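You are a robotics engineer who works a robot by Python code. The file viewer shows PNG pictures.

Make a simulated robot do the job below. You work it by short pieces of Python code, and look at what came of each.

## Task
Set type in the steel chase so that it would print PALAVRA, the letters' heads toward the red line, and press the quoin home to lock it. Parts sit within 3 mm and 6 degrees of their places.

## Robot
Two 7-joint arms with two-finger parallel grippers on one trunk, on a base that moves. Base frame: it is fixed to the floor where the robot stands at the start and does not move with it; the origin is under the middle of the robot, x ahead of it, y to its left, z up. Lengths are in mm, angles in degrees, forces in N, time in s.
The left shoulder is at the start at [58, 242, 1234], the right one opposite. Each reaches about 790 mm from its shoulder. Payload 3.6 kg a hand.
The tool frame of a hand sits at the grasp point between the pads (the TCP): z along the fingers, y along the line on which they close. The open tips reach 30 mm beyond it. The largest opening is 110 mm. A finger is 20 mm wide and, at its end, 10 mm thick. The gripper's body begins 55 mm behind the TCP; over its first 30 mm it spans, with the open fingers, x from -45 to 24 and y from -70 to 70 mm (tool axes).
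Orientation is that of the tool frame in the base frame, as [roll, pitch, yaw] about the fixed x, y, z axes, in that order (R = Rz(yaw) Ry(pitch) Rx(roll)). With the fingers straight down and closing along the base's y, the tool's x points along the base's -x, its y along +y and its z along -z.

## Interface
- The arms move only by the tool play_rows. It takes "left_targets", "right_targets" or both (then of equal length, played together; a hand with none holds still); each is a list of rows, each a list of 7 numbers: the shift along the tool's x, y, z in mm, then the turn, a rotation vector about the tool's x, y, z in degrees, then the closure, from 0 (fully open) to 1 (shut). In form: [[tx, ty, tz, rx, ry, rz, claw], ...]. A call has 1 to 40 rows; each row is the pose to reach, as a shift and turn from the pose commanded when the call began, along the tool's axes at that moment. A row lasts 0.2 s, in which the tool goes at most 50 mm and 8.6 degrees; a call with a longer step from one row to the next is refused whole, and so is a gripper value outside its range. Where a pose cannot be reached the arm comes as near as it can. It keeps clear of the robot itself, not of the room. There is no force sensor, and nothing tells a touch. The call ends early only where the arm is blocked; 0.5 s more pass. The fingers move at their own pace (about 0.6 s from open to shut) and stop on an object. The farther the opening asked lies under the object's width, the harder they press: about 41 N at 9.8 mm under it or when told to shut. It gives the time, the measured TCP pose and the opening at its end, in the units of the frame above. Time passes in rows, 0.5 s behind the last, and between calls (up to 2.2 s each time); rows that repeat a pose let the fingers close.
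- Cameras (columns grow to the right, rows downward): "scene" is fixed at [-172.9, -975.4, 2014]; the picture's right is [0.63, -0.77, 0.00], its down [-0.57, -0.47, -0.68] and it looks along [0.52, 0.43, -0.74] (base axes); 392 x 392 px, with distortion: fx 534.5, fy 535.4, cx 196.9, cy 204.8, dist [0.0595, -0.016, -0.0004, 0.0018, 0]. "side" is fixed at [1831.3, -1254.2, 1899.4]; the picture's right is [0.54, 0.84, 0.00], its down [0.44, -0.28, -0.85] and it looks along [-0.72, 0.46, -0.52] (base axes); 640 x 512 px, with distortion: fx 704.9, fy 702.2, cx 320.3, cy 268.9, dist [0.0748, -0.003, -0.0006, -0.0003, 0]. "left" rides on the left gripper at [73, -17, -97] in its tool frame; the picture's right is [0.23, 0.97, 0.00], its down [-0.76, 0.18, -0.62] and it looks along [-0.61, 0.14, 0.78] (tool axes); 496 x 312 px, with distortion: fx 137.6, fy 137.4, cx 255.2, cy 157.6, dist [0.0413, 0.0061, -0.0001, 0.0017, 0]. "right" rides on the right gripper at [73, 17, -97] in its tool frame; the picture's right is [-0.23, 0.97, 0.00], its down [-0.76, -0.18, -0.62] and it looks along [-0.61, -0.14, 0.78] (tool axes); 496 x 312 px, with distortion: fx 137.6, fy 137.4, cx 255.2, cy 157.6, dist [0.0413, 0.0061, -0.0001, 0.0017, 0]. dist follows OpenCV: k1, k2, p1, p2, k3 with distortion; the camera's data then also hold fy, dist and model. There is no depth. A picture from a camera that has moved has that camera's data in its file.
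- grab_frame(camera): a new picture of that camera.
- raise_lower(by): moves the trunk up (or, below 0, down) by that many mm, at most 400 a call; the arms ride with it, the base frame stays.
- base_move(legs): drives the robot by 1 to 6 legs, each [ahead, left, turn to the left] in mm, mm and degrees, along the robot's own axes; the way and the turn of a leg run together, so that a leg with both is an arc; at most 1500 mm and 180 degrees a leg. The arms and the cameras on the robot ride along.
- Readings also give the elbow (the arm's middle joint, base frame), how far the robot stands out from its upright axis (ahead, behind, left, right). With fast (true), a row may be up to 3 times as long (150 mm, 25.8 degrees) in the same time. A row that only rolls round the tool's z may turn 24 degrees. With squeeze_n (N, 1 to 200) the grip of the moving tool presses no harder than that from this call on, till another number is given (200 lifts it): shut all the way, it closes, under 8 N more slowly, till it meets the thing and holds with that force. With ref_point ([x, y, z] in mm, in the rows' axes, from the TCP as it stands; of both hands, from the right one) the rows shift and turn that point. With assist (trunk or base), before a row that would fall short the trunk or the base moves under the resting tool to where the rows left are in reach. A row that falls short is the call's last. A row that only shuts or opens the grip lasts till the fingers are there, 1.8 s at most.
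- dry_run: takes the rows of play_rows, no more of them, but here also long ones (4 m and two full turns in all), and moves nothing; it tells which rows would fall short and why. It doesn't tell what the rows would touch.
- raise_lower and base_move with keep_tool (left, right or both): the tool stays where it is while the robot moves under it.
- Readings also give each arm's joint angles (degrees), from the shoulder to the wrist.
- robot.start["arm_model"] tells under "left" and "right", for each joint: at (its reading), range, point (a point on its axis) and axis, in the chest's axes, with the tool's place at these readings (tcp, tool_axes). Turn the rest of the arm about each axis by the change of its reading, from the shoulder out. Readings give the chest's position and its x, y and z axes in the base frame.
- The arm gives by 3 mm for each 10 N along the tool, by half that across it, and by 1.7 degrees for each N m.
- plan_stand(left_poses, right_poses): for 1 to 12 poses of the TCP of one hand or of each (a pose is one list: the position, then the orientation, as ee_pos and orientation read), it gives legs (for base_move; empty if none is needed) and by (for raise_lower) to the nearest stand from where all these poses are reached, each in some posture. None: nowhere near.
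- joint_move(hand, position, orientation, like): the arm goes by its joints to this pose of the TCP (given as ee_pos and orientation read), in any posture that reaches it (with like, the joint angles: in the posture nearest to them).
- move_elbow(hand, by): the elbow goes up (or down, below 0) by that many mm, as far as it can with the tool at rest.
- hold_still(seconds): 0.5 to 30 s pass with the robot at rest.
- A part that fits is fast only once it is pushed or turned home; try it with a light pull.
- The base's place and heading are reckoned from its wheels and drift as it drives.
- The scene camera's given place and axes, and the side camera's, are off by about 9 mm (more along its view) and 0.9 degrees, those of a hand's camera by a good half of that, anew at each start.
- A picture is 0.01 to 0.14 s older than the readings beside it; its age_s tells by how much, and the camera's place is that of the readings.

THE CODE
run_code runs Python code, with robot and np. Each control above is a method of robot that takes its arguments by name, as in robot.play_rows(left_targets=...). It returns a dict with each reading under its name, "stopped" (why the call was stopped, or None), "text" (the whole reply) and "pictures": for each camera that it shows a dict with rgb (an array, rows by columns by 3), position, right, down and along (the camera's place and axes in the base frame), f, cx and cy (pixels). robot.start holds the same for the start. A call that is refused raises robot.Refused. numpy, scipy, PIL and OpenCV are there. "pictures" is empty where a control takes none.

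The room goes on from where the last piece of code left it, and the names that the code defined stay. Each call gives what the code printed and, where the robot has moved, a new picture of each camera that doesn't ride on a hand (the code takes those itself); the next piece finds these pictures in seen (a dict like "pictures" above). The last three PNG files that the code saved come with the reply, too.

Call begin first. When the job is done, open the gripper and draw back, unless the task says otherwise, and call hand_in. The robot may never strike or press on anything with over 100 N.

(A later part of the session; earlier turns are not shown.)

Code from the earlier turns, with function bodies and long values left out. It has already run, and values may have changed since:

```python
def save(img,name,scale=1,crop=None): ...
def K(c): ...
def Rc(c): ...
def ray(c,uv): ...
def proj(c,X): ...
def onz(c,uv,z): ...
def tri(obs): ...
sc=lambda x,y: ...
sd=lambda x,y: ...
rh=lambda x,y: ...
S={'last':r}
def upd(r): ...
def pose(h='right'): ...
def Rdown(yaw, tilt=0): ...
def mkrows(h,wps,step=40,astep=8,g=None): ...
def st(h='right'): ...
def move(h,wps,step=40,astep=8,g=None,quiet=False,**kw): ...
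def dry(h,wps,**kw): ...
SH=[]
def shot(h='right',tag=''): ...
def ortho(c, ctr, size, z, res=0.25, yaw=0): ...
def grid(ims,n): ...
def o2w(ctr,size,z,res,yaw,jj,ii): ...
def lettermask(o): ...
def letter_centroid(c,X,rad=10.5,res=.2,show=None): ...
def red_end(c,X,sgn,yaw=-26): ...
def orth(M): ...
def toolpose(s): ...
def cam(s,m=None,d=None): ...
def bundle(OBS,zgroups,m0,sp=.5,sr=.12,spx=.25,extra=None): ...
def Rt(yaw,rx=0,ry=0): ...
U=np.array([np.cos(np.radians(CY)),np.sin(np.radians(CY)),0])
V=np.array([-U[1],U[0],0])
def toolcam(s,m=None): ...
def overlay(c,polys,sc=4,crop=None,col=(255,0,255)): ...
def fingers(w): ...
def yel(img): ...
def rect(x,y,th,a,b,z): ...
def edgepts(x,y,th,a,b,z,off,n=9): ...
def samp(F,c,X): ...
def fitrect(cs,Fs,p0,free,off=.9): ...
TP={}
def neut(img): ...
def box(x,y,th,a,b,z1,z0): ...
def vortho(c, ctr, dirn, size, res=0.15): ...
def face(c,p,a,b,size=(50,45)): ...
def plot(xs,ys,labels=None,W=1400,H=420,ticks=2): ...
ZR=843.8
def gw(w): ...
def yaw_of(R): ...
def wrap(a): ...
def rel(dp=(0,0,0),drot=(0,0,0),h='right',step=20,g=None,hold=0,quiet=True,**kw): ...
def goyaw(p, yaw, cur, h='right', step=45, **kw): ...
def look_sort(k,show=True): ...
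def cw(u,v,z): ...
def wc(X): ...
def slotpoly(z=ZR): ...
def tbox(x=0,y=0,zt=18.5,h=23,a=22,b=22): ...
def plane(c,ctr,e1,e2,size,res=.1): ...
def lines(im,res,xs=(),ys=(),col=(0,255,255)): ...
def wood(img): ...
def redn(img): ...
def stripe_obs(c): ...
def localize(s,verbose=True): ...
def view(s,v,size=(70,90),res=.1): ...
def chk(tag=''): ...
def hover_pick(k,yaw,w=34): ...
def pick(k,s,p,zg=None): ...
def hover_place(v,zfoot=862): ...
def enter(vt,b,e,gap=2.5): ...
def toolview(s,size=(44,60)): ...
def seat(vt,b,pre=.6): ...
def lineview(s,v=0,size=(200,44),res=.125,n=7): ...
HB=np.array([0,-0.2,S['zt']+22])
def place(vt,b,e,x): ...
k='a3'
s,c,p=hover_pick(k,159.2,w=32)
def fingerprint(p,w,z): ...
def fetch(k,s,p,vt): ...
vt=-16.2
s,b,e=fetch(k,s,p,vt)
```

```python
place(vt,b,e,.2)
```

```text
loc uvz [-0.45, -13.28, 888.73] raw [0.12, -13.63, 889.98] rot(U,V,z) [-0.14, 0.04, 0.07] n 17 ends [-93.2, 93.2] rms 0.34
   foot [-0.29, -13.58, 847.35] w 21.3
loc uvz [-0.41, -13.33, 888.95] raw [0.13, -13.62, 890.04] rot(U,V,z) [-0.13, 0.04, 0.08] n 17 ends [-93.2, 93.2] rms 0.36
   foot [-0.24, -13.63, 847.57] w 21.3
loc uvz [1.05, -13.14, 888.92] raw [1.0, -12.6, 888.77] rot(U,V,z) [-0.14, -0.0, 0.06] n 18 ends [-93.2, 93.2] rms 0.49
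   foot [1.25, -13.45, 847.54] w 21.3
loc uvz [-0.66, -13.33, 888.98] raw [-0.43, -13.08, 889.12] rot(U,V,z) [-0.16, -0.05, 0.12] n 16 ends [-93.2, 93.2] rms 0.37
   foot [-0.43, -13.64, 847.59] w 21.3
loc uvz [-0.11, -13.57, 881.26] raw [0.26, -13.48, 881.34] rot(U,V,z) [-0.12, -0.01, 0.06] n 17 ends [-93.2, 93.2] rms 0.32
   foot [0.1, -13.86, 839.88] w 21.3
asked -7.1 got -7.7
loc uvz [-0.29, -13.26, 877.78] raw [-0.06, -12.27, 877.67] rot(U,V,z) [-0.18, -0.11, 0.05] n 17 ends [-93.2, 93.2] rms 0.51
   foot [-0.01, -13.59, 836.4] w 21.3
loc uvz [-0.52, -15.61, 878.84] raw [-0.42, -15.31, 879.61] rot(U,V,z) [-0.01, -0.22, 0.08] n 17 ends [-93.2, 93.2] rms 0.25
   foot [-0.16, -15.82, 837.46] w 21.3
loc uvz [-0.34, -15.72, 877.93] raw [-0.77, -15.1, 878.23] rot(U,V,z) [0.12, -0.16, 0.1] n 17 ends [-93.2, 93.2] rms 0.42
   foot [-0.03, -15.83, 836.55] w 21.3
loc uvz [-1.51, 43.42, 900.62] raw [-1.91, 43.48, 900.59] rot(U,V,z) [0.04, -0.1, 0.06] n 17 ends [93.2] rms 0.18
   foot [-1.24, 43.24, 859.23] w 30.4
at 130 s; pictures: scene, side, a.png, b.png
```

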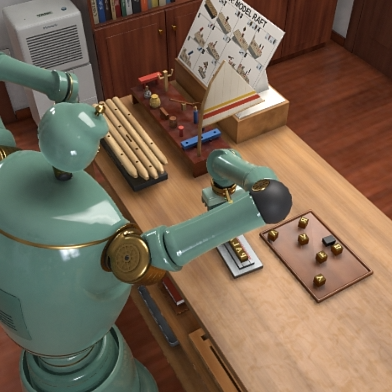

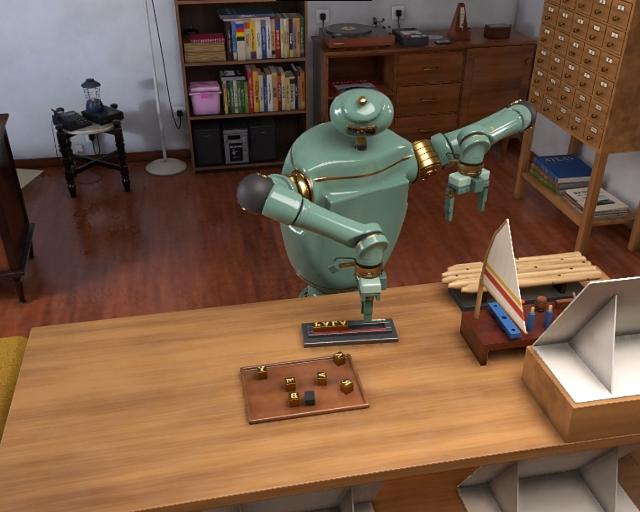

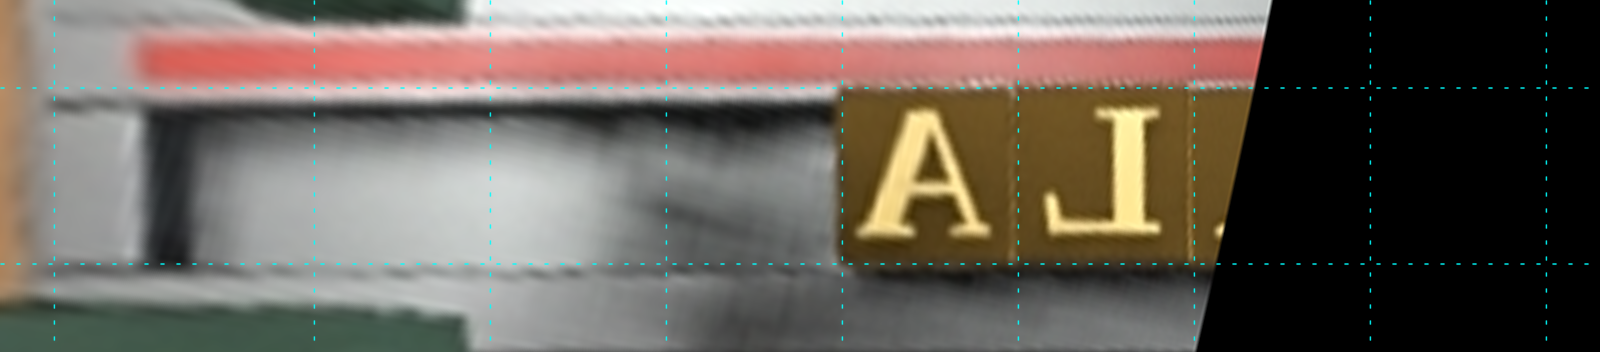

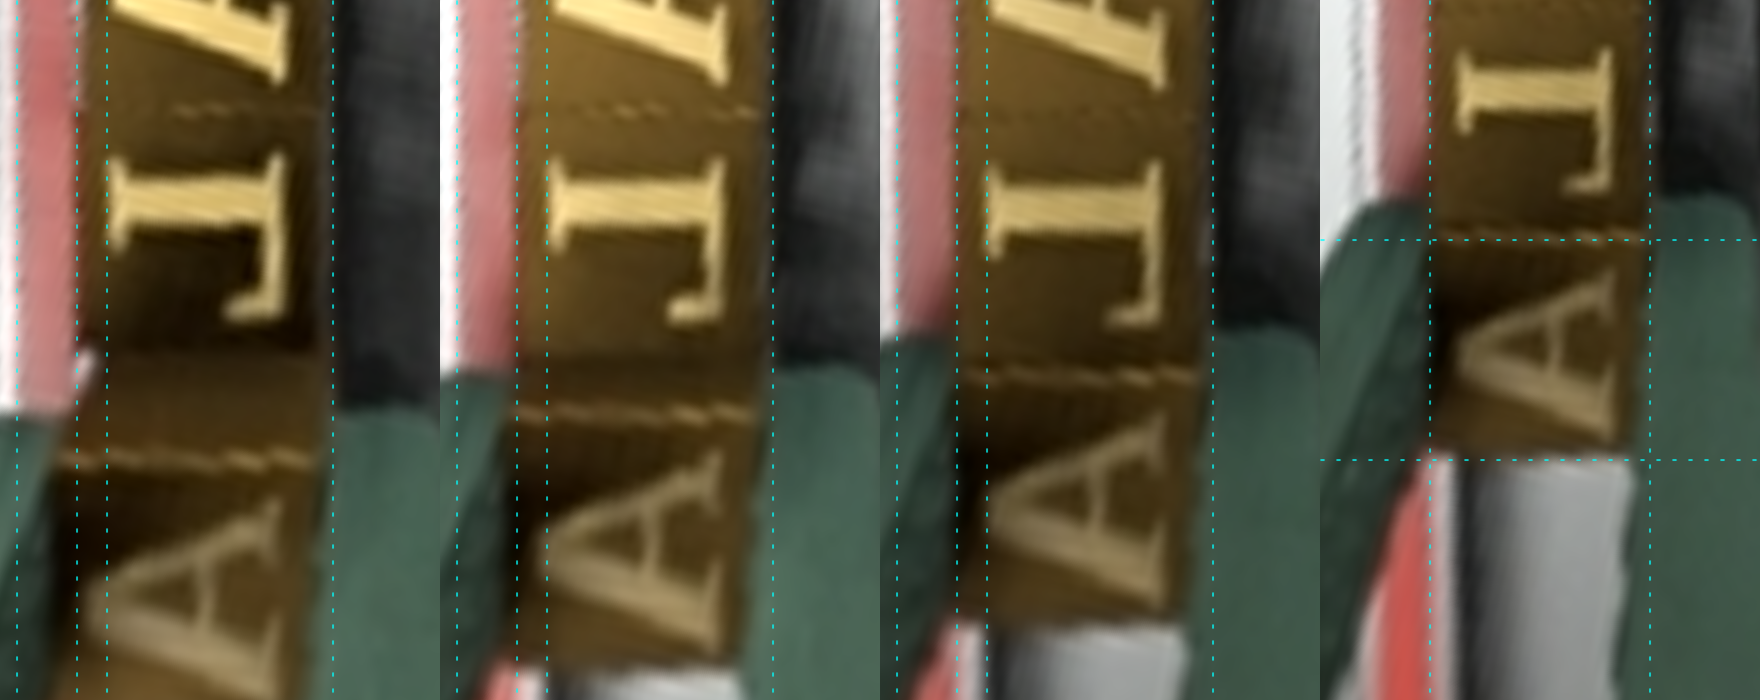

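```python
k='V'
s,c,p=hover_pick(k,-0.6,w=34)
save(overlay(c,box(*p,826)+fingerprint(TP[k],34,848),5,(170,60,350,220)),'c.png')
if np.linalg.norm(p[:2]-TP[k][:2])<2 and abs(p[2]-TP[k][2])<5:
    vt=6.1
    s,b,e=fetch(k,s,p,vt)
```

```text
right t 133.7 [705.4, -504.2, 888.8] [-179.9, 0.2, 179.5] w 34.1 q [-37.0, 134.2, 33.5, 98.7, 134.5, -72.9, 54.4] elb [470.8, -622.0, 1206.0] chest [261.1, -171.0, 1085.3]
V seen [ 705.6 -504.8  -90.5] map [ 706.1 -504.3  -90.6] tool [ 706.  -504.5  888.2] -0.59
right t 137.5 [707.2, -504.8, 915.8] [-179.9, 0.2, 179.5] w 21.1 q [-32.5, 134.3, 33.5, 98.5, 138.7, -77.4, 54.7] elb [465.9, -627.1, 1213.6] chest [262.2, -170.8, 1082.2]
grip z [ 707.2 -505.1  867.7] [ 707.3 -504.7  867.7]
loc uvz [-0.28, 8.63, 903.53] raw [-0.54, 8.83, 903.66] rot(U,V,z) [-0.17, -0.06, 0.16] n 11 ends [93.2] rms 0.42
   foot [-0.03, 8.51, 861.8] w 21.1
at 140 s; pictures: scene, side, c.png, a.png, b.png
```

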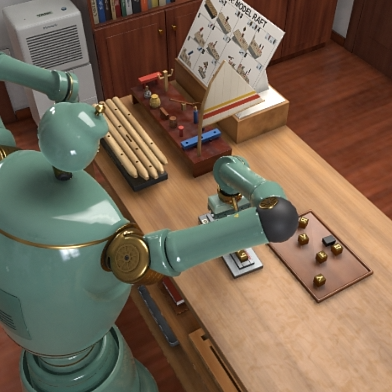

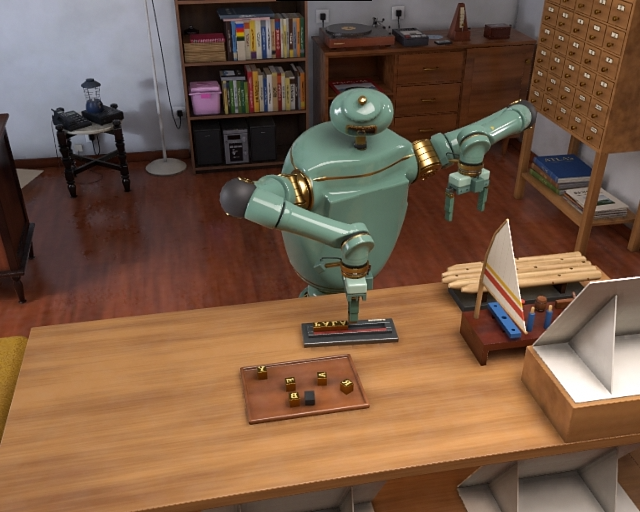

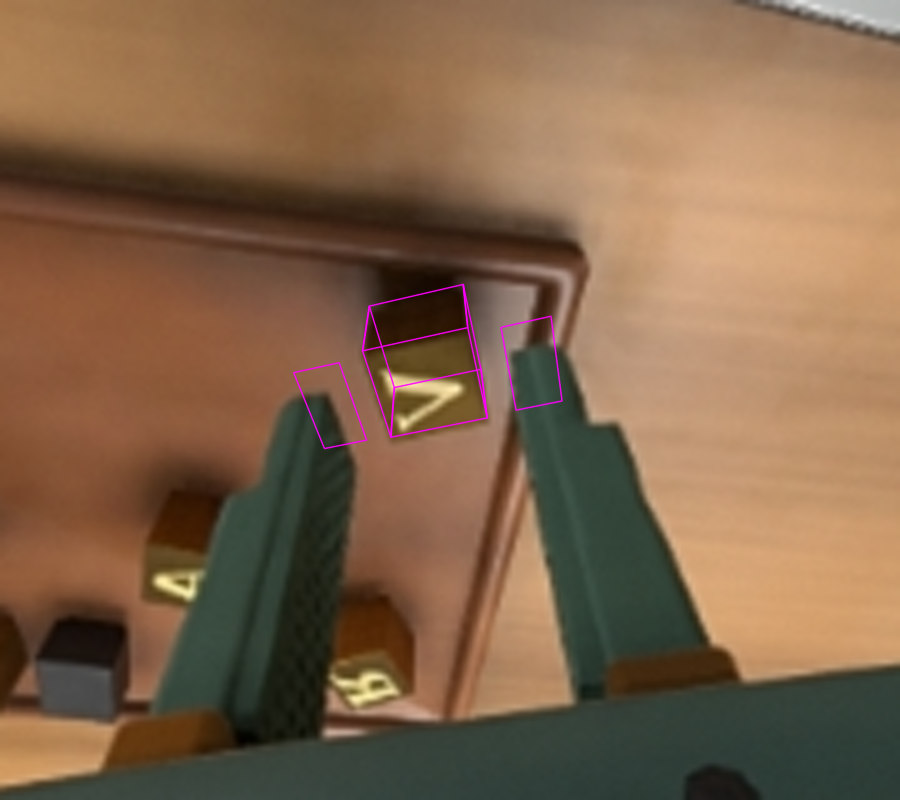

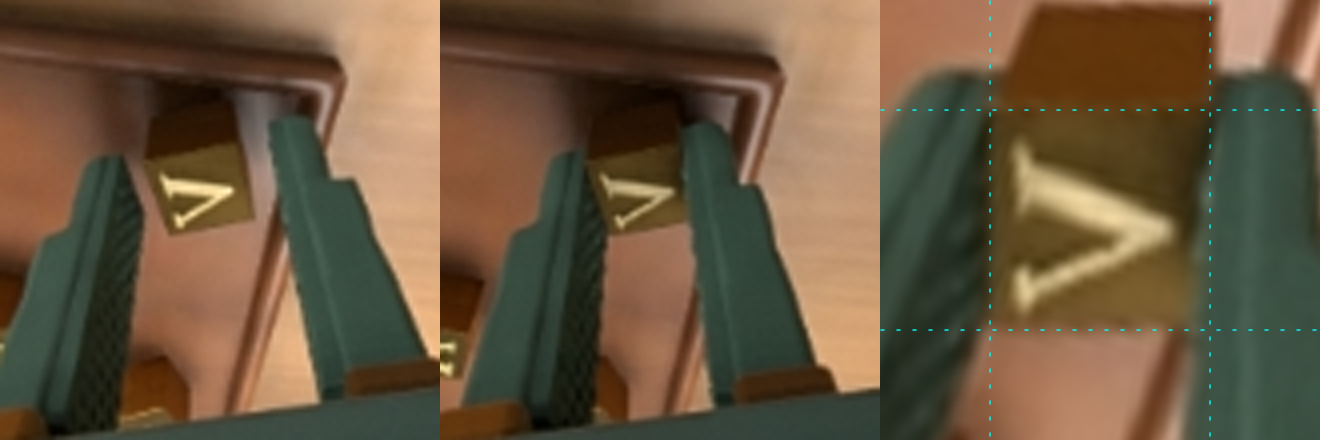

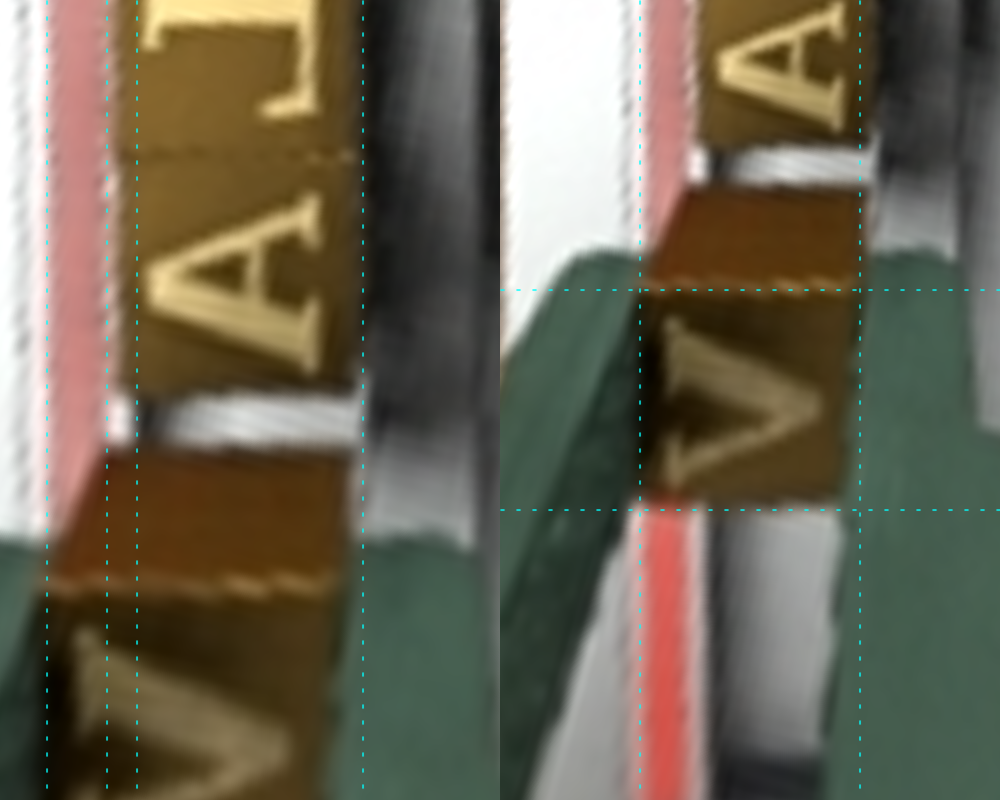

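```python
def outer_obs(c):
    img=c['rgb']; F=redn(img); a=img.astype(float); GB=a[...,1]-a[...,2]; GR=a[...,1]-a[...,0]
    us=np.arange(-1,8.01,.2); obs=[]
    for v in np.arange(-90,91,4.):
        X=np.array([[cw(17.3+u,v+dv,ZR) for u in us] for dv in(-1.5,0,1.5)]).reshape(-1,3)
        uv=proj(c,X)
        if uv.min()<3 or uv[:,1].max()>305 or uv[:,0].max()>490: continue
        pr=samp(F,c,X).reshape(3,-1).mean(0); gb=samp(GB,c,X); gr=samp(GR,c,X)
        if pr.max()<45 or gb.max()>14 or gr.max()>9 or pr[-1]>.2*pr.max(): continue
        lv=(pr[:12].max()+pr[-1])/2; j=len(pr)-1-np.argmax(pr[::-1]>lv); u0=us[j]+.2*(pr[j]-lv)/(pr[j]-pr[j+1])
        obs.append((v,17.3+u0))
    return np.array(obs)
for x in [q for q in SH if q['tag'] in('align','after','A hover','P low','entered')][::2]:
    o=outer_obs(cam(x)); v0=wc(x['tp'][0])[1]
    print(x['tag'],round(v0),'behind',np.round(o[o[:,0]<v0,1].mean(),2) if (o[:,0]<v0).any() else None,(o[:,0]<v0).sum(),'ahead',np.round(o[o[:,0]>v0,1].mean(),2),(o[:,0]>v0).sum())
o=outer_obs(cam(s)); print(np.round(o,2).tolist())
```

```text
P low -82 behind 20.19 1 ahead 20.6 19
align -58 behind 20.15 7 ahead 20.61 19
align -59 behind 20.17 7 ahead 20.63 19
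entered -57 behind 20.23 7 ahead 20.61 18
align -36 behind 20.2 13 ahead 20.61 20
entered -35 behind 20.12 12 ahead 20.59 17
align -14 behind 20.14 19 ahead 20.6 14
align -13 behind 20.25 19 ahead 20.58 15
entered -13 behind 20.08 18 ahead 20.54 14
[[-90.0, 20.19], [-86.0, 20.22], [-82.0, 20.14], [-78.0, 20.15], [-74.0, 20.21], [-70.0, 20.18], [-66.0, 20.18], [-62.0, 20.17], [-58.0, 20.24], [-54.0, 20.13], [-50.0, 20.16], [-46.0, 20.23], [-42.0, 20.07], [-38.0, 20.1], [-34.0, 20.06], [-30.0, 20.11], [-26.0, 20.13], [-22.0, 20.01], [-18.0, 20.11], [-14.0, 20.23], [-10.0, 20.23], [-6.0, 20.29], [-2.0, 20.26], [2.0, 20.2], [6.0, 20.29], [58.0, 20.6], [62.0, 20.43], [66.0, 20.43], [70.0, 20.54], [74.0, 20.62], [78.0, 20.57], [82.0, 20.54], [86.0, 20.57], [90.0, 20.75]]
at 140 s; pictures: none, as the robot has not moved
```

```python
stripe_obs0=stripe_obs
def stripe_obs(c):
    obs=stripe_obs0(c); v0=wc(c['tp'][0])[1]
    for v,u in outer_obs(c):
        obs.append((proj(c,cw(u,v,ZR))[0],ZR,0,20.2+.4*np.clip((v-v0)/50,0,1),.22,v))
    return obs
def enter(vt,b,e,gap=2.5):
    rel(-b[0]*U+(vt+gap-b[1])*V+np.array([0,0,846.8-b[2]]),-e*.6,step=5)
    for it in range(4):
        s,b,e=chk('align')
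        if abs(b[0])<.3 and abs(e[2])<.5: break
        rel(-b[0]*.7*U,[0,0,-e[2]*.7 if abs(e[2])>.3 else 0],step=5)
    z0=b[2]; dz=840.5-z0
    rel([0,0,dz],step=1.5)
    s2,b2,e2=chk('entered')
    print('asked',round(dz,1),'got',round(b2[2]-z0,1))
    return s,s2,b2
def seat(vt,b,pre=.6,back=60):
    rel([0,0,835.0-b[2]],step=1.5)
    s,b,e=chk('low')
    if b[2]>837.5: print('NOT DOWN'); return None,None
    rel((vt-pre-b[1])*V+[0,0,-.5],step=1)
    s1,b,e=chk('slid')
    rel(g=gw(30),hold=2)
    rel([0,0,26],step=10)
    rel(min(back,85-vt)*V,step=30)
    s2,b,e=chk('after')
    return s1,s2
p_,R_,e=localize(s); b=wc(p_+R_.apply(HB))
place(vt,b,e,.4)
```

```text
loc uvz [-0.26, 8.62, 903.55] raw [-0.54, 8.83, 903.66] rot(U,V,z) [-0.17, -0.06, 0.17] n 45 ends [93.2] rms 0.37
loc uvz [-0.35, 9.49, 888.47] raw [-0.56, 9.49, 888.35] rot(U,V,z) [0.18, -0.23, -0.26] n 44 ends [93.2] rms 0.39
   foot [0.01, 9.22, 846.74] w 21.1
loc uvz [0.27, 9.08, 882.29] raw [0.25, 9.1, 882.22] rot(U,V,z) [0.22, -0.18, -0.24] n 43 ends [93.2] rms 0.46
   foot [0.6, 8.84, 840.56] w 21.1
asked -6.2 got -6.2
loc uvz [0.13, 8.39, 876.72] raw [0.15, 8.86, 877.39] rot(U,V,z) [0.12, -0.18, -0.25] n 42 ends [93.2] rms 0.55
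   foot [0.46, 8.08, 834.99] w 21.1
loc uvz [-0.2, 6.15, 877.04] raw [-0.52, 6.46, 877.18] rot(U,V,z) [0.27, -0.31, -0.24] n 42 ends [93.2] rms 0.48
   foot [0.22, 5.95, 835.31] w 21.1
loc uvz [-0.85, 67.17, 902.72] raw [-0.43, 66.98, 902.87] rot(U,V,z) [0.09, -0.1, -0.24] n 43 ends [93.2] rms 0.37
   foot [-0.58, 66.83, 860.99] w 30.4
at 148 s; pictures: scene, side, a.png, b.png
```

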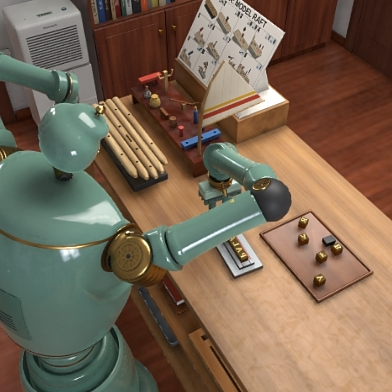

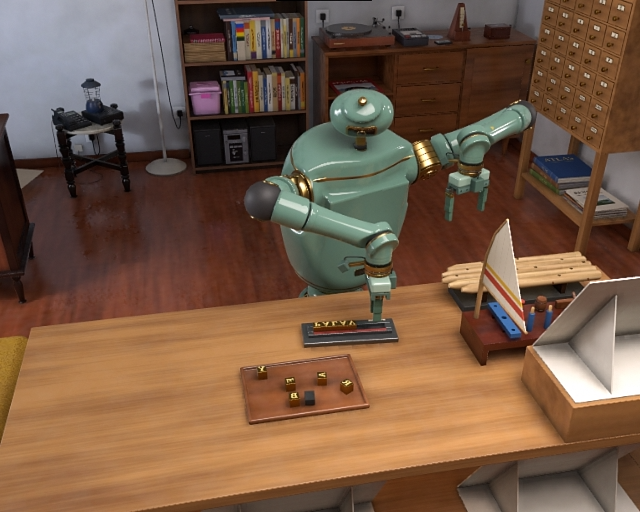

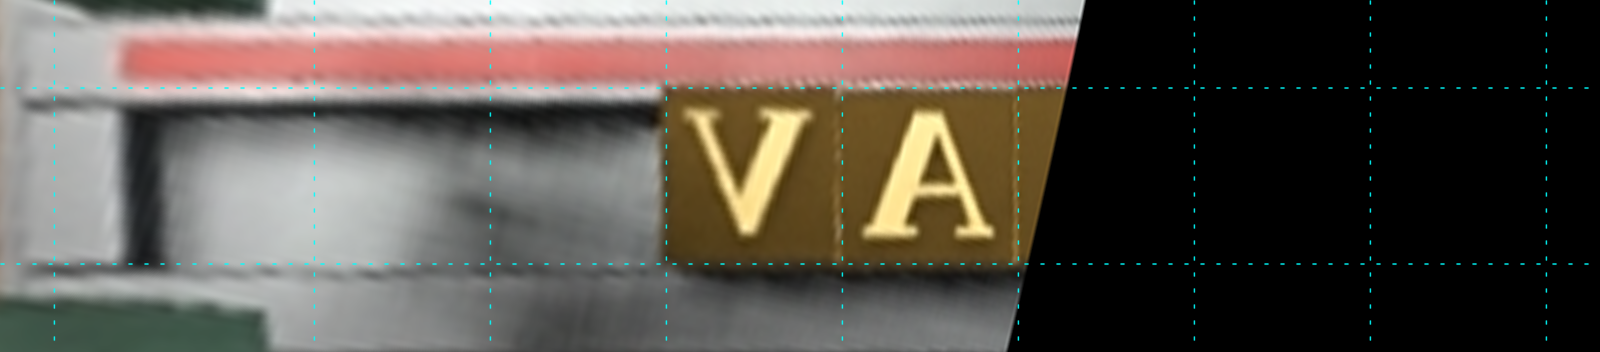

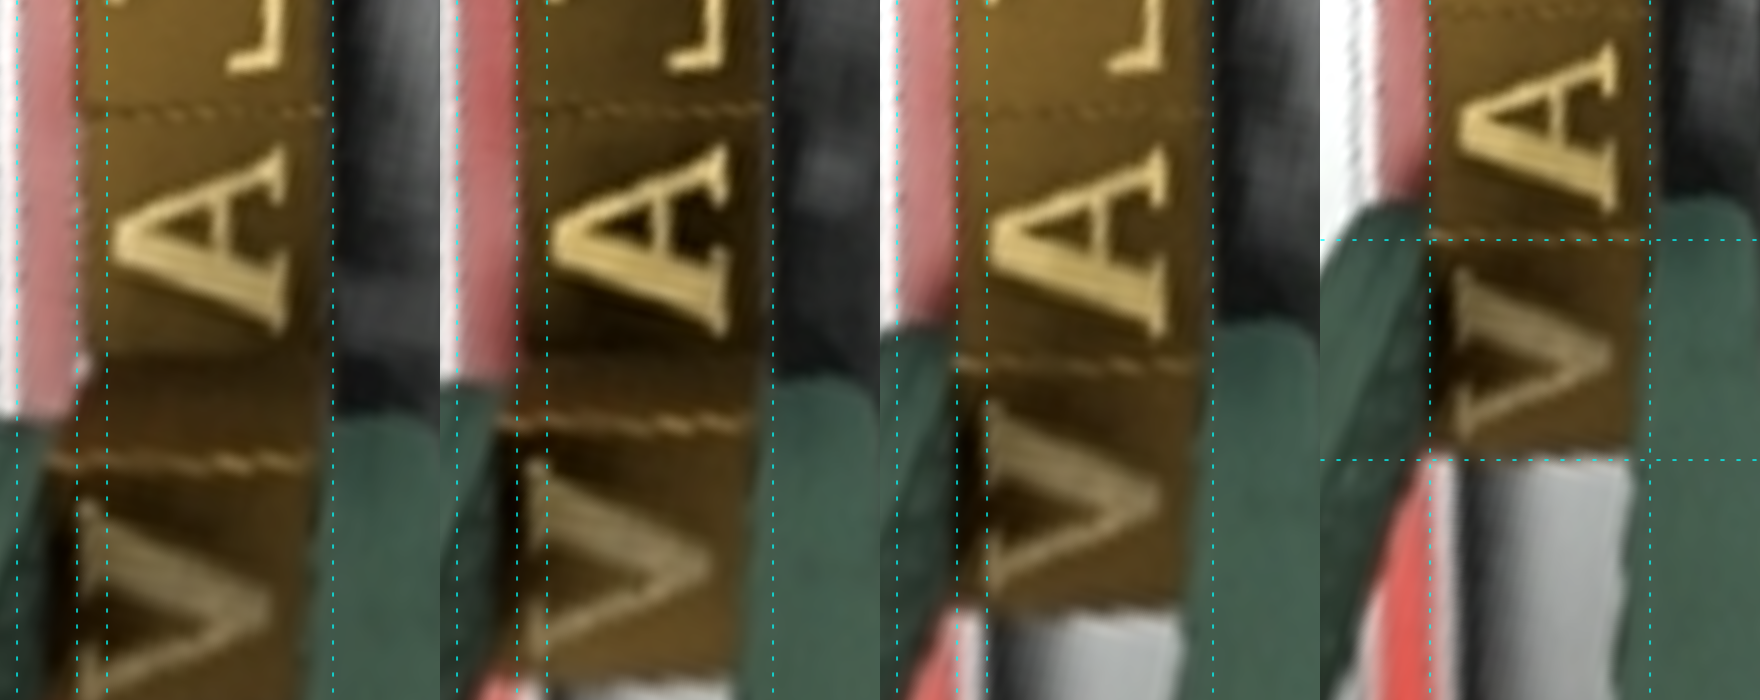

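```python
k='R'
s,c,p=hover_pick(k,188.2,w=34)
save(overlay(c,box(*p,826)+fingerprint(TP[k],34,848),5,(170,60,350,220)),'c.png')
if np.linalg.norm(p[:2]-TP[k][:2])<2 and abs(p[2]-TP[k][2])<5:
    vt=28.2
    s,b,e=fetch(k,s,p,vt)
```

```text
right t 153.0 [801.3, -547.0, 888.5] [179.9, -0.1, 8.2] w 34.2 q [-64.6, 136.6, 68.6, 64.3, 132.6, -97.2, -140.4] elb [518.8, -607.5, 1116.6] chest [260.2, -171.1, 1086.9]
R seen [ 799.5 -547.2  100.2] map [ 800.3 -546.7   98.2] tool [ 801.1 -546.2  888.6] -171.76
right t 156.8 [799.8, -547.9, 915.3] [179.9, 0.0, 8.2] w 21.4 q [-58.0, 137.2, 62.3, 64.9, 138.0, -98.0, -140.8] elb [518.1, -603.7, 1137.7] chest [261.5, -171.8, 1084.4]
grip z [ 799.4 -546.9  867.7] [ 799.3 -546.4  867.7]
loc uvz [-1.31, 30.98, 903.8] raw [-1.35, 30.86, 903.7] rot(U,V,z) [0.16, -0.34, -0.01] n 33 ends [93.2] rms 0.31
   foot [-0.86, 31.1, 862.09] w 21.4
at 161 s; pictures: scene, side, c.png, a.png, b.png
```

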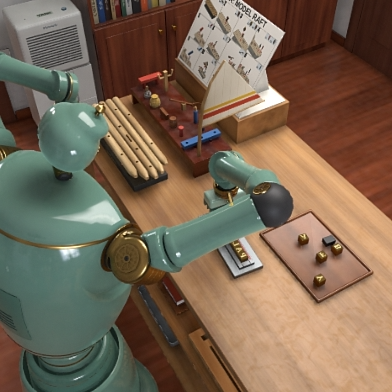

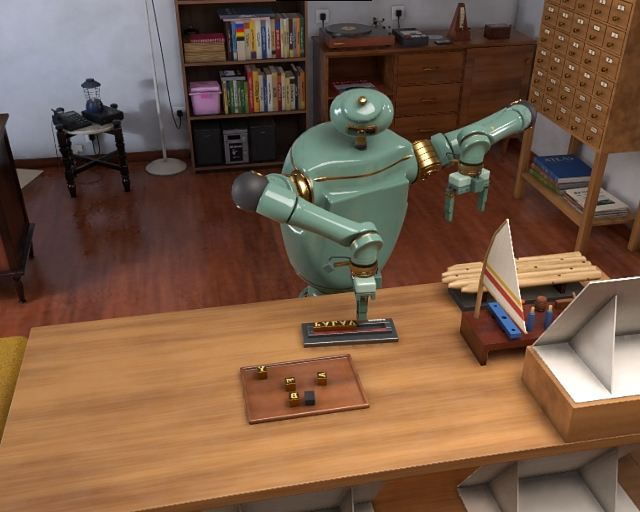

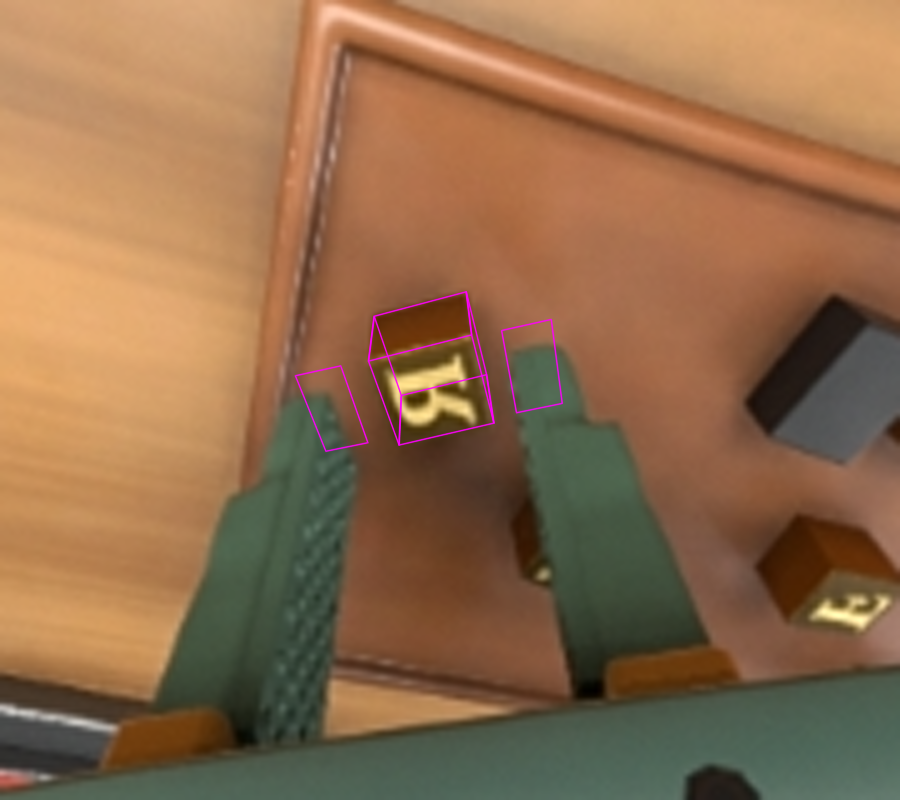

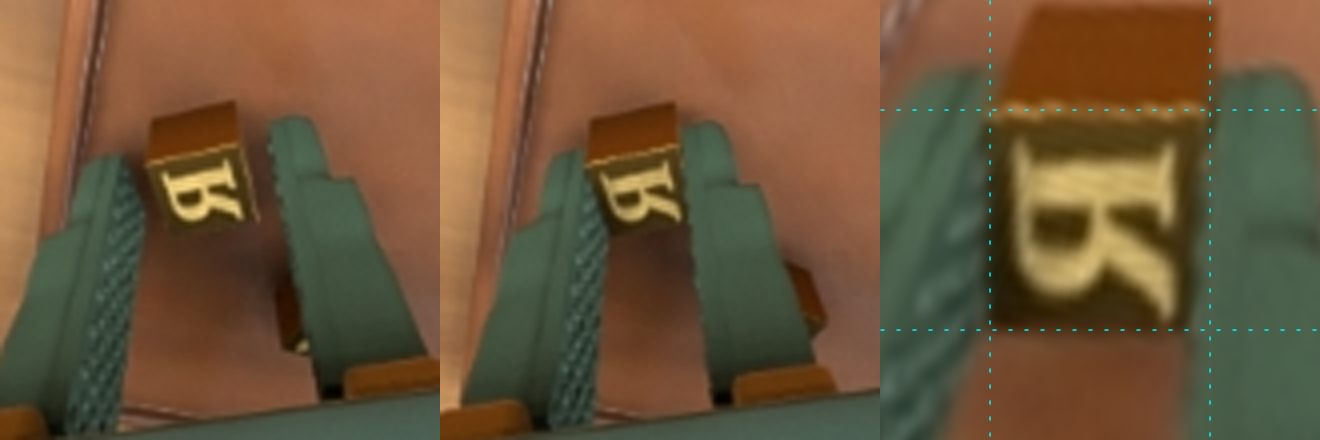

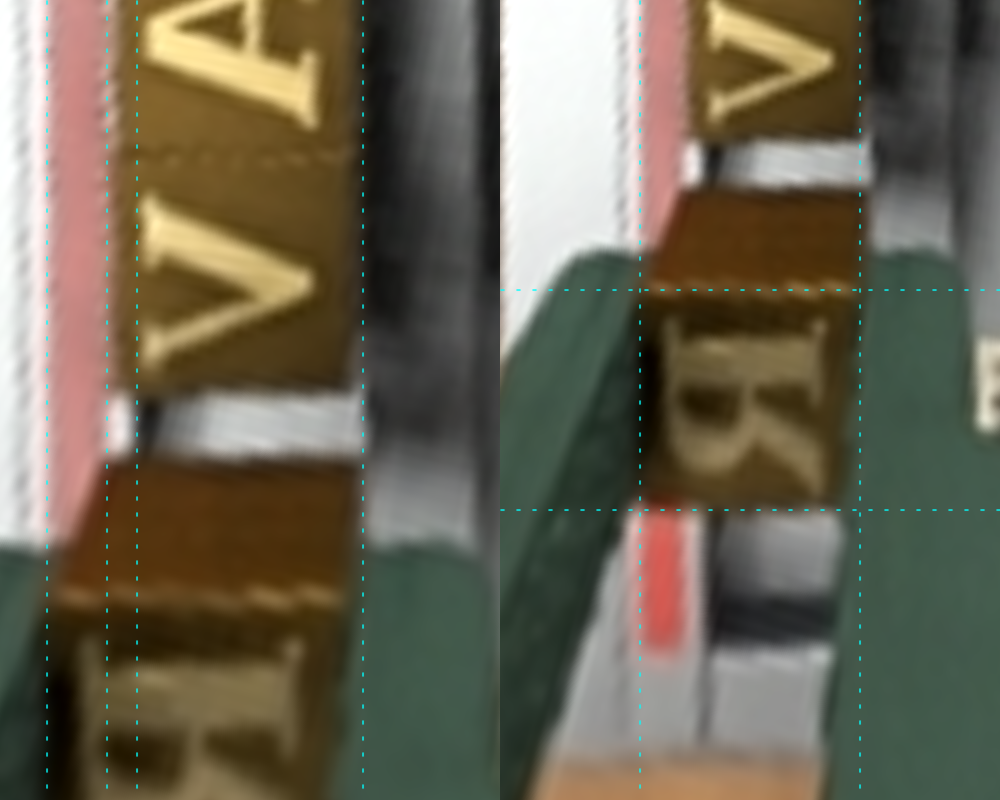

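```python
place(vt,b,e,0)
```

```text
loc uvz [-0.07, 30.37, 888.08] raw [-0.31, 30.53, 888.11] rot(U,V,z) [0.09, -0.31, -0.1] n 34 ends [93.2] rms 0.32
   foot [0.36, 30.44, 846.38] w 21.4
loc uvz [0.02, 30.24, 888.56] raw [-0.35, 30.41, 888.57] rot(U,V,z) [0.09, -0.34, -0.07] n 33 ends [93.2] rms 0.38
   foot [0.47, 30.3, 846.85] w 21.4
loc uvz [-1.0, 29.89, 889.0] raw [-1.22, 29.87, 888.86] rot(U,V,z) [0.17, -0.34, -0.06] n 32 ends [93.2] rms 0.31
   foot [-0.55, 30.02, 847.29] w 21.4
loc uvz [-0.69, 29.97, 889.09] raw [-0.73, 30.0, 889.06] rot(U,V,z) [0.17, -0.33, -0.06] n 32 ends [93.2] rms 0.34
   foot [-0.25, 30.09, 847.38] w 21.4
loc uvz [0.15, 30.46, 881.6] raw [0.57, 30.46, 881.62] rot(U,V,z) [0.2, -0.3, -0.05] n 32 ends [93.2] rms 0.39
   foot [0.57, 30.6, 839.89] w 21.4
asked -6.9 got -7.5
loc uvz [0.08, 30.17, 877.14] raw [0.18, 29.93, 876.82] rot(U,V,z) [0.14, -0.31, -0.02] n 31 ends [93.2] rms 0.49
   foot [0.5, 30.27, 835.44] w 21.4
loc uvz [-0.16, 28.71, 876.52] raw [0.2, 28.95, 876.78] rot(U,V,z) [0.25, -0.26, -0.04] n 32 ends [93.2] rms 0.42
   foot [0.23, 28.9, 834.81] w 21.4
loc uvz [0.18, 84.13, 903.11] raw [0.29, 84.07, 903.22] rot(U,V,z) [-0.22, -0.12, -0.1] n 39 ends [93.2] rms 0.32
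   foot [0.47, 83.97, 861.4] w 30.4
at 170 s; pictures: scene, side, a.png, b.png
```

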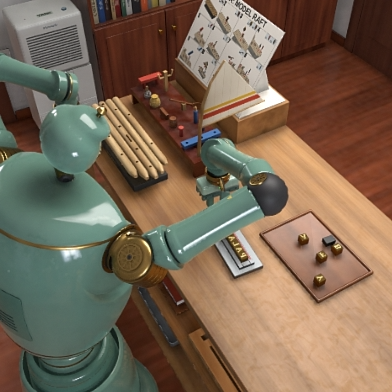

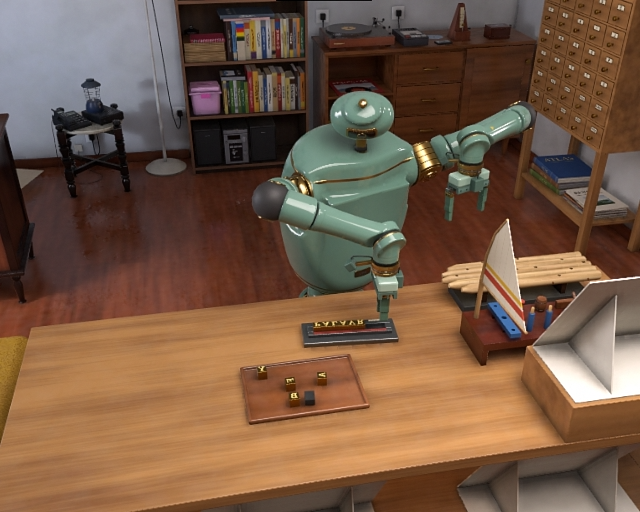

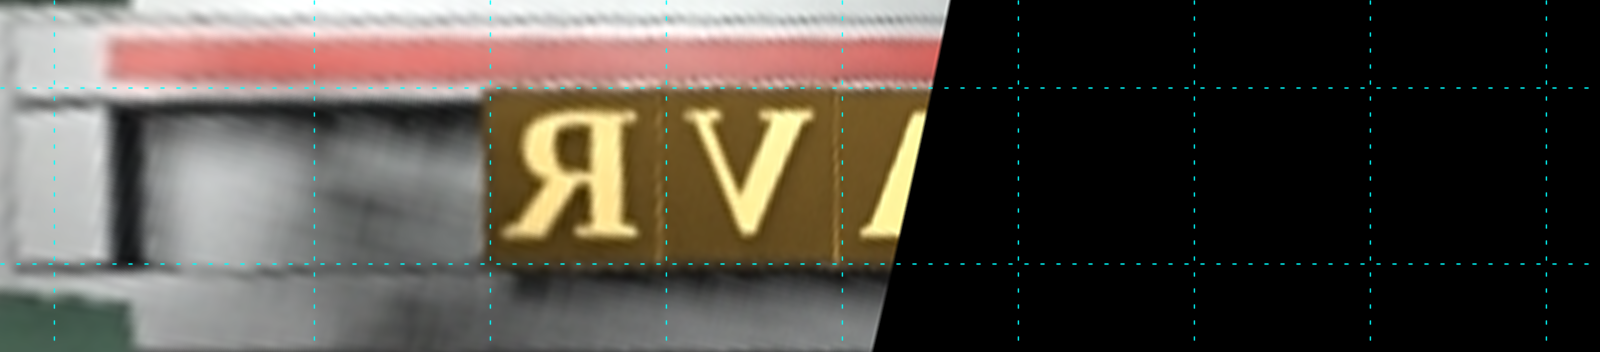

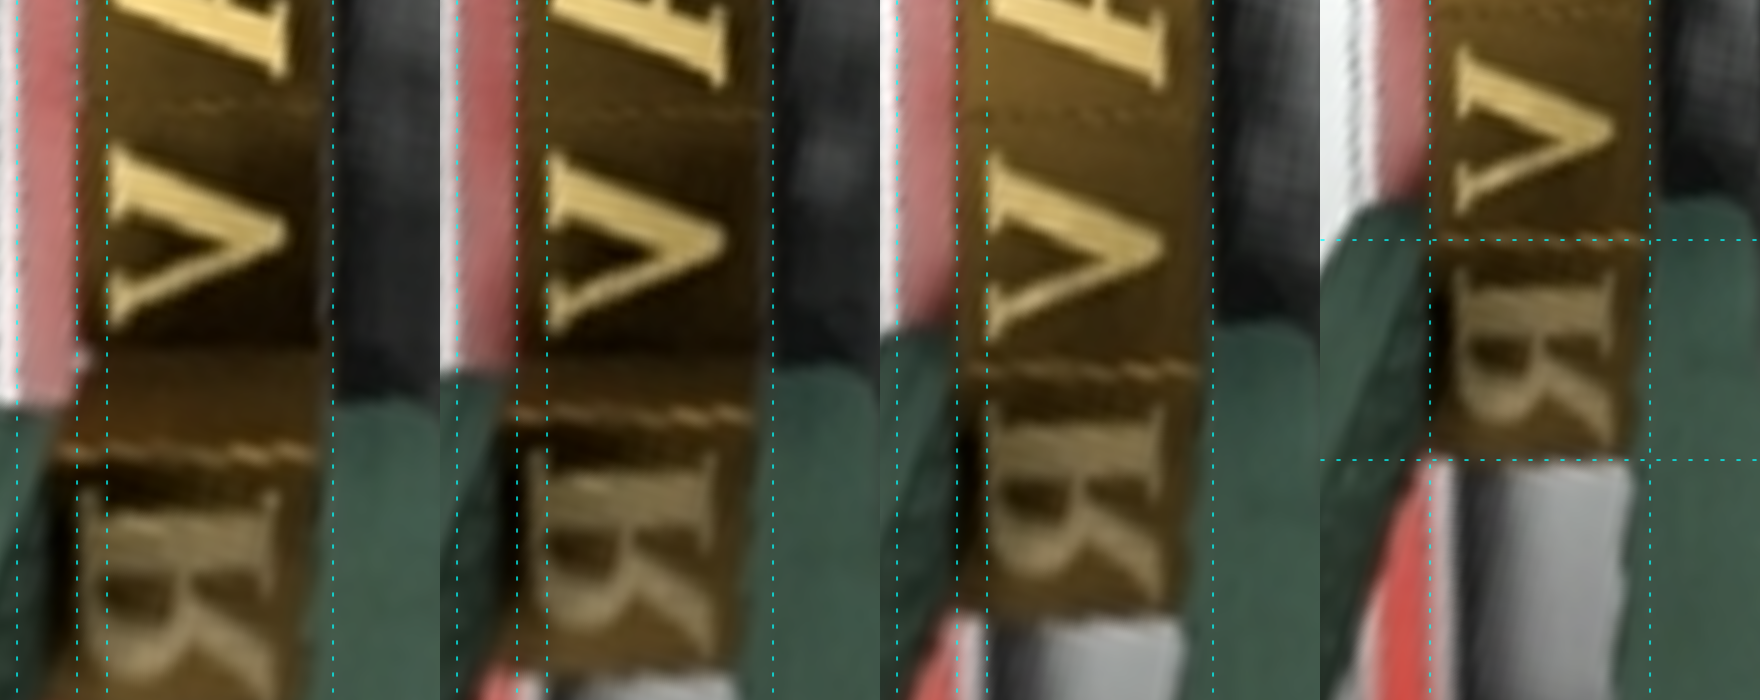

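```python
k='a2'
s,c,p=hover_pick(k,-30.3,w=34)
save(overlay(c,box(*p,826)+fingerprint(TP[k],34,848),5,(170,60,350,220)),'c.png')
if np.linalg.norm(p[:2]-TP[k][:2])<2 and abs(p[2]-TP[k][2])<5:
    vt=50.4
    s,b,e=fetch(k,s,p,vt)
```

```text
right t 174.7 [747.9, -580.4, 887.2] [180.0, -0.2, 149.8] w 34.4 q [-40.2, 132.6, 33.9, 81.3, 141.7, -79.4, 68.8] elb [481.6, -628.8, 1178.8] chest [265.0, -170.6, 1075.4]
a2 seen [ 747.2 -580.7 -118. ] map [ 746.8 -579.9 -120.3] tool [ 747.3 -580.   886.9] -30.12
right t 178.7 [747.6, -580.0, 915.6] [180.0, -0.3, 149.8] w 21.4 q [-39.2, 132.3, 36.0, 79.9, 143.6, -84.4, 70.4] elb [473.4, -629.7, 1187.7] chest [261.8, -170.9, 1080.5]
grip z [ 746.8 -580.3  868.5] [ 746.7 -580.4  868.4]
loc uvz [-0.63, 53.61, 906.47] raw [-0.48, 53.61, 906.55] rot(U,V,z) [0.04, 0.21, 0.27] n 28 ends [] rms 0.35
   foot [-0.59, 53.64, 863.98] w 21.4
at 182 s; pictures: scene, side, c.png, a.png, b.png
```

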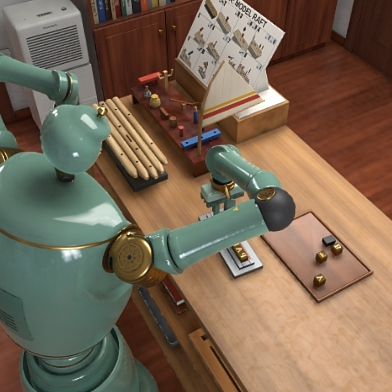

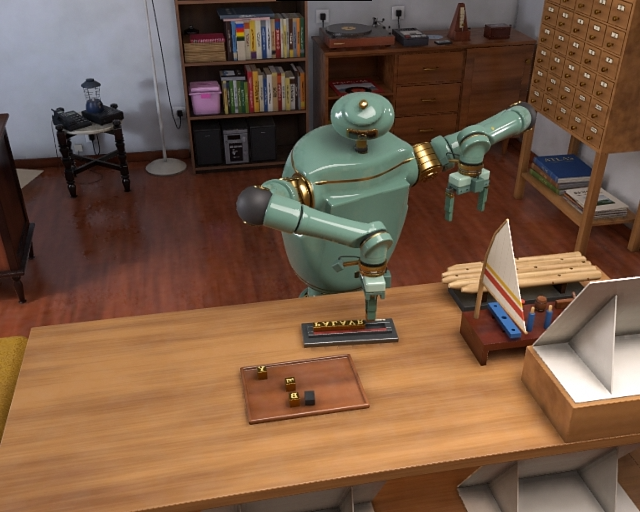

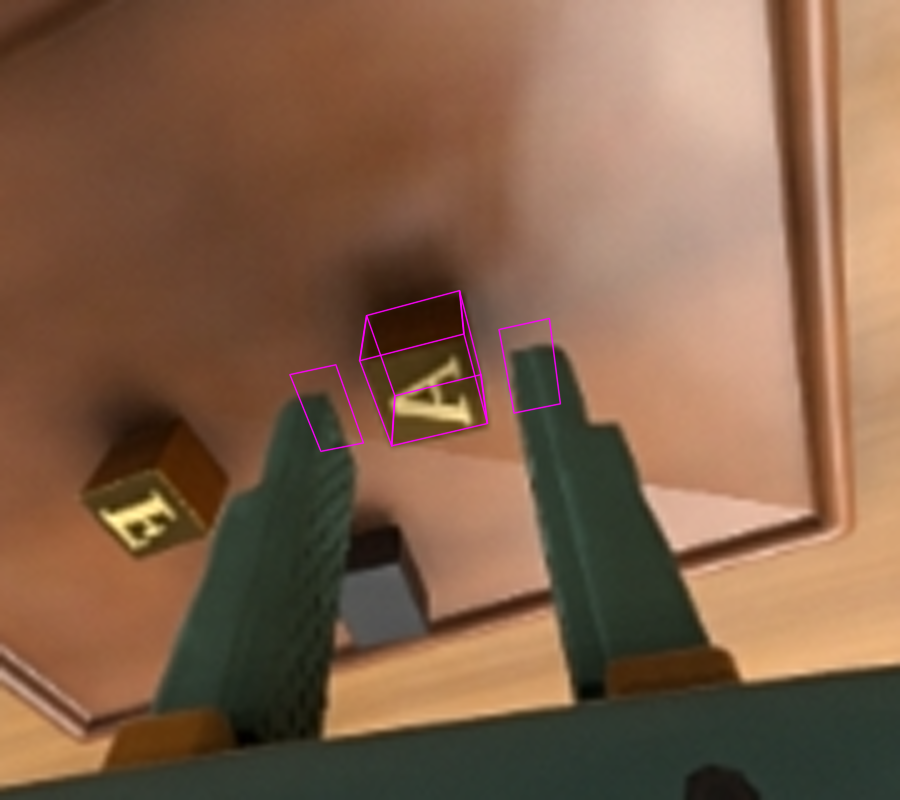

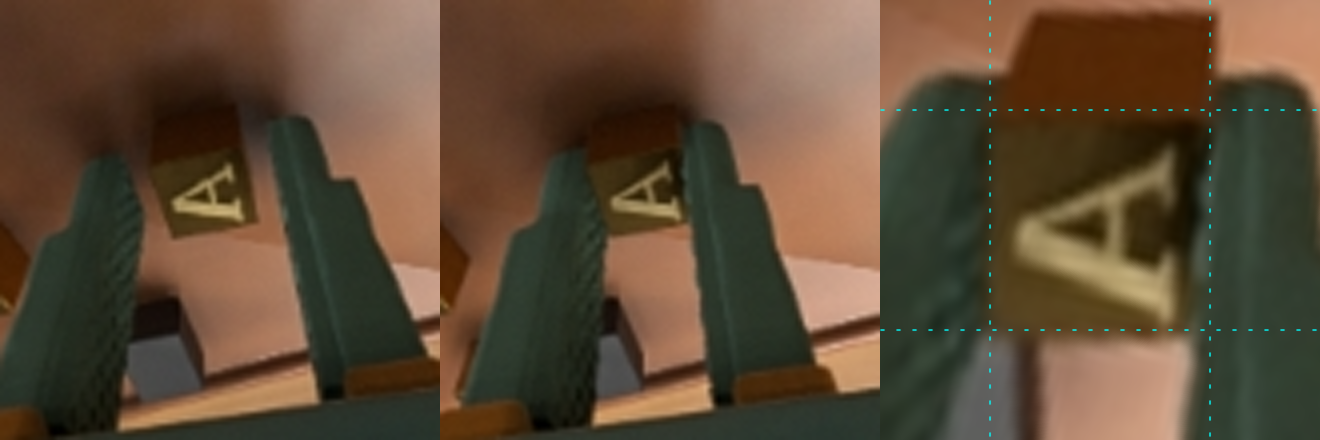

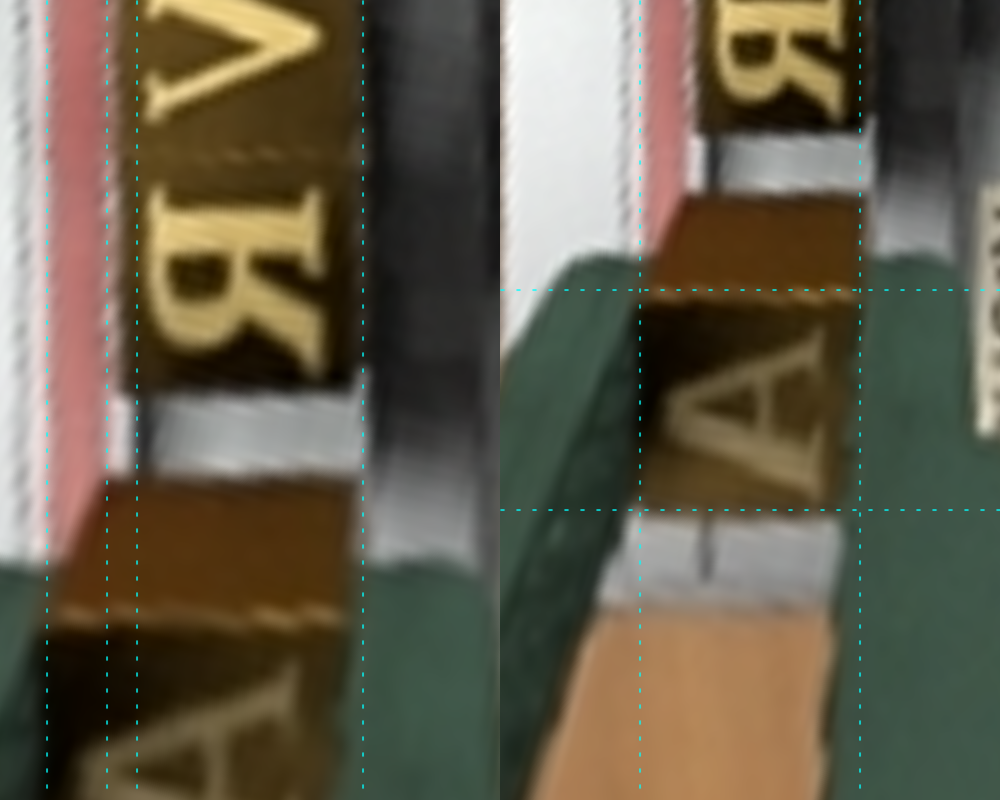

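```python
place(vt,b,e,-.8)
```

```text
loc uvz [0.05, 51.34, 889.11] raw [-0.13, 51.44, 889.15] rot(U,V,z) [0.04, 0.19, 0.23] n 25 ends [93.2] rms 0.28
   foot [0.11, 52.17, 846.63] w 21.4
loc uvz [0.13, 50.6, 883.66] raw [1.51, 50.97, 883.83] rot(U,V,z) [0.03, 0.26, 0.19] n 24 ends [93.2] rms 0.27
   foot [0.14, 51.43, 841.17] w 21.4
asked -6.1 got -5.5
loc uvz [0.3, 51.03, 876.19] raw [0.4, 51.09, 876.28] rot(U,V,z) [0.09, 0.15, 0.19] n 22 ends [93.2] rms 0.28
   foot [0.39, 51.89, 833.71] w 21.4
loc uvz [0.48, 50.55, 875.31] raw [0.49, 50.45, 875.23] rot(U,V,z) [0.16, 0.13, 0.19] n 22 ends [93.2] rms 0.32
   foot [0.58, 51.47, 832.83] w 21.4
loc uvz [-0.44, 84.8, 900.77] raw [0.8, 85.48, 901.15] rot(U,V,z) [-0.0, 0.37, -0.31] n 32 ends [93.2] rms 0.35
   foot [-0.5, 85.6, 858.28] w 30.7
at 190 s; pictures: scene, side, a.png, b.png
```

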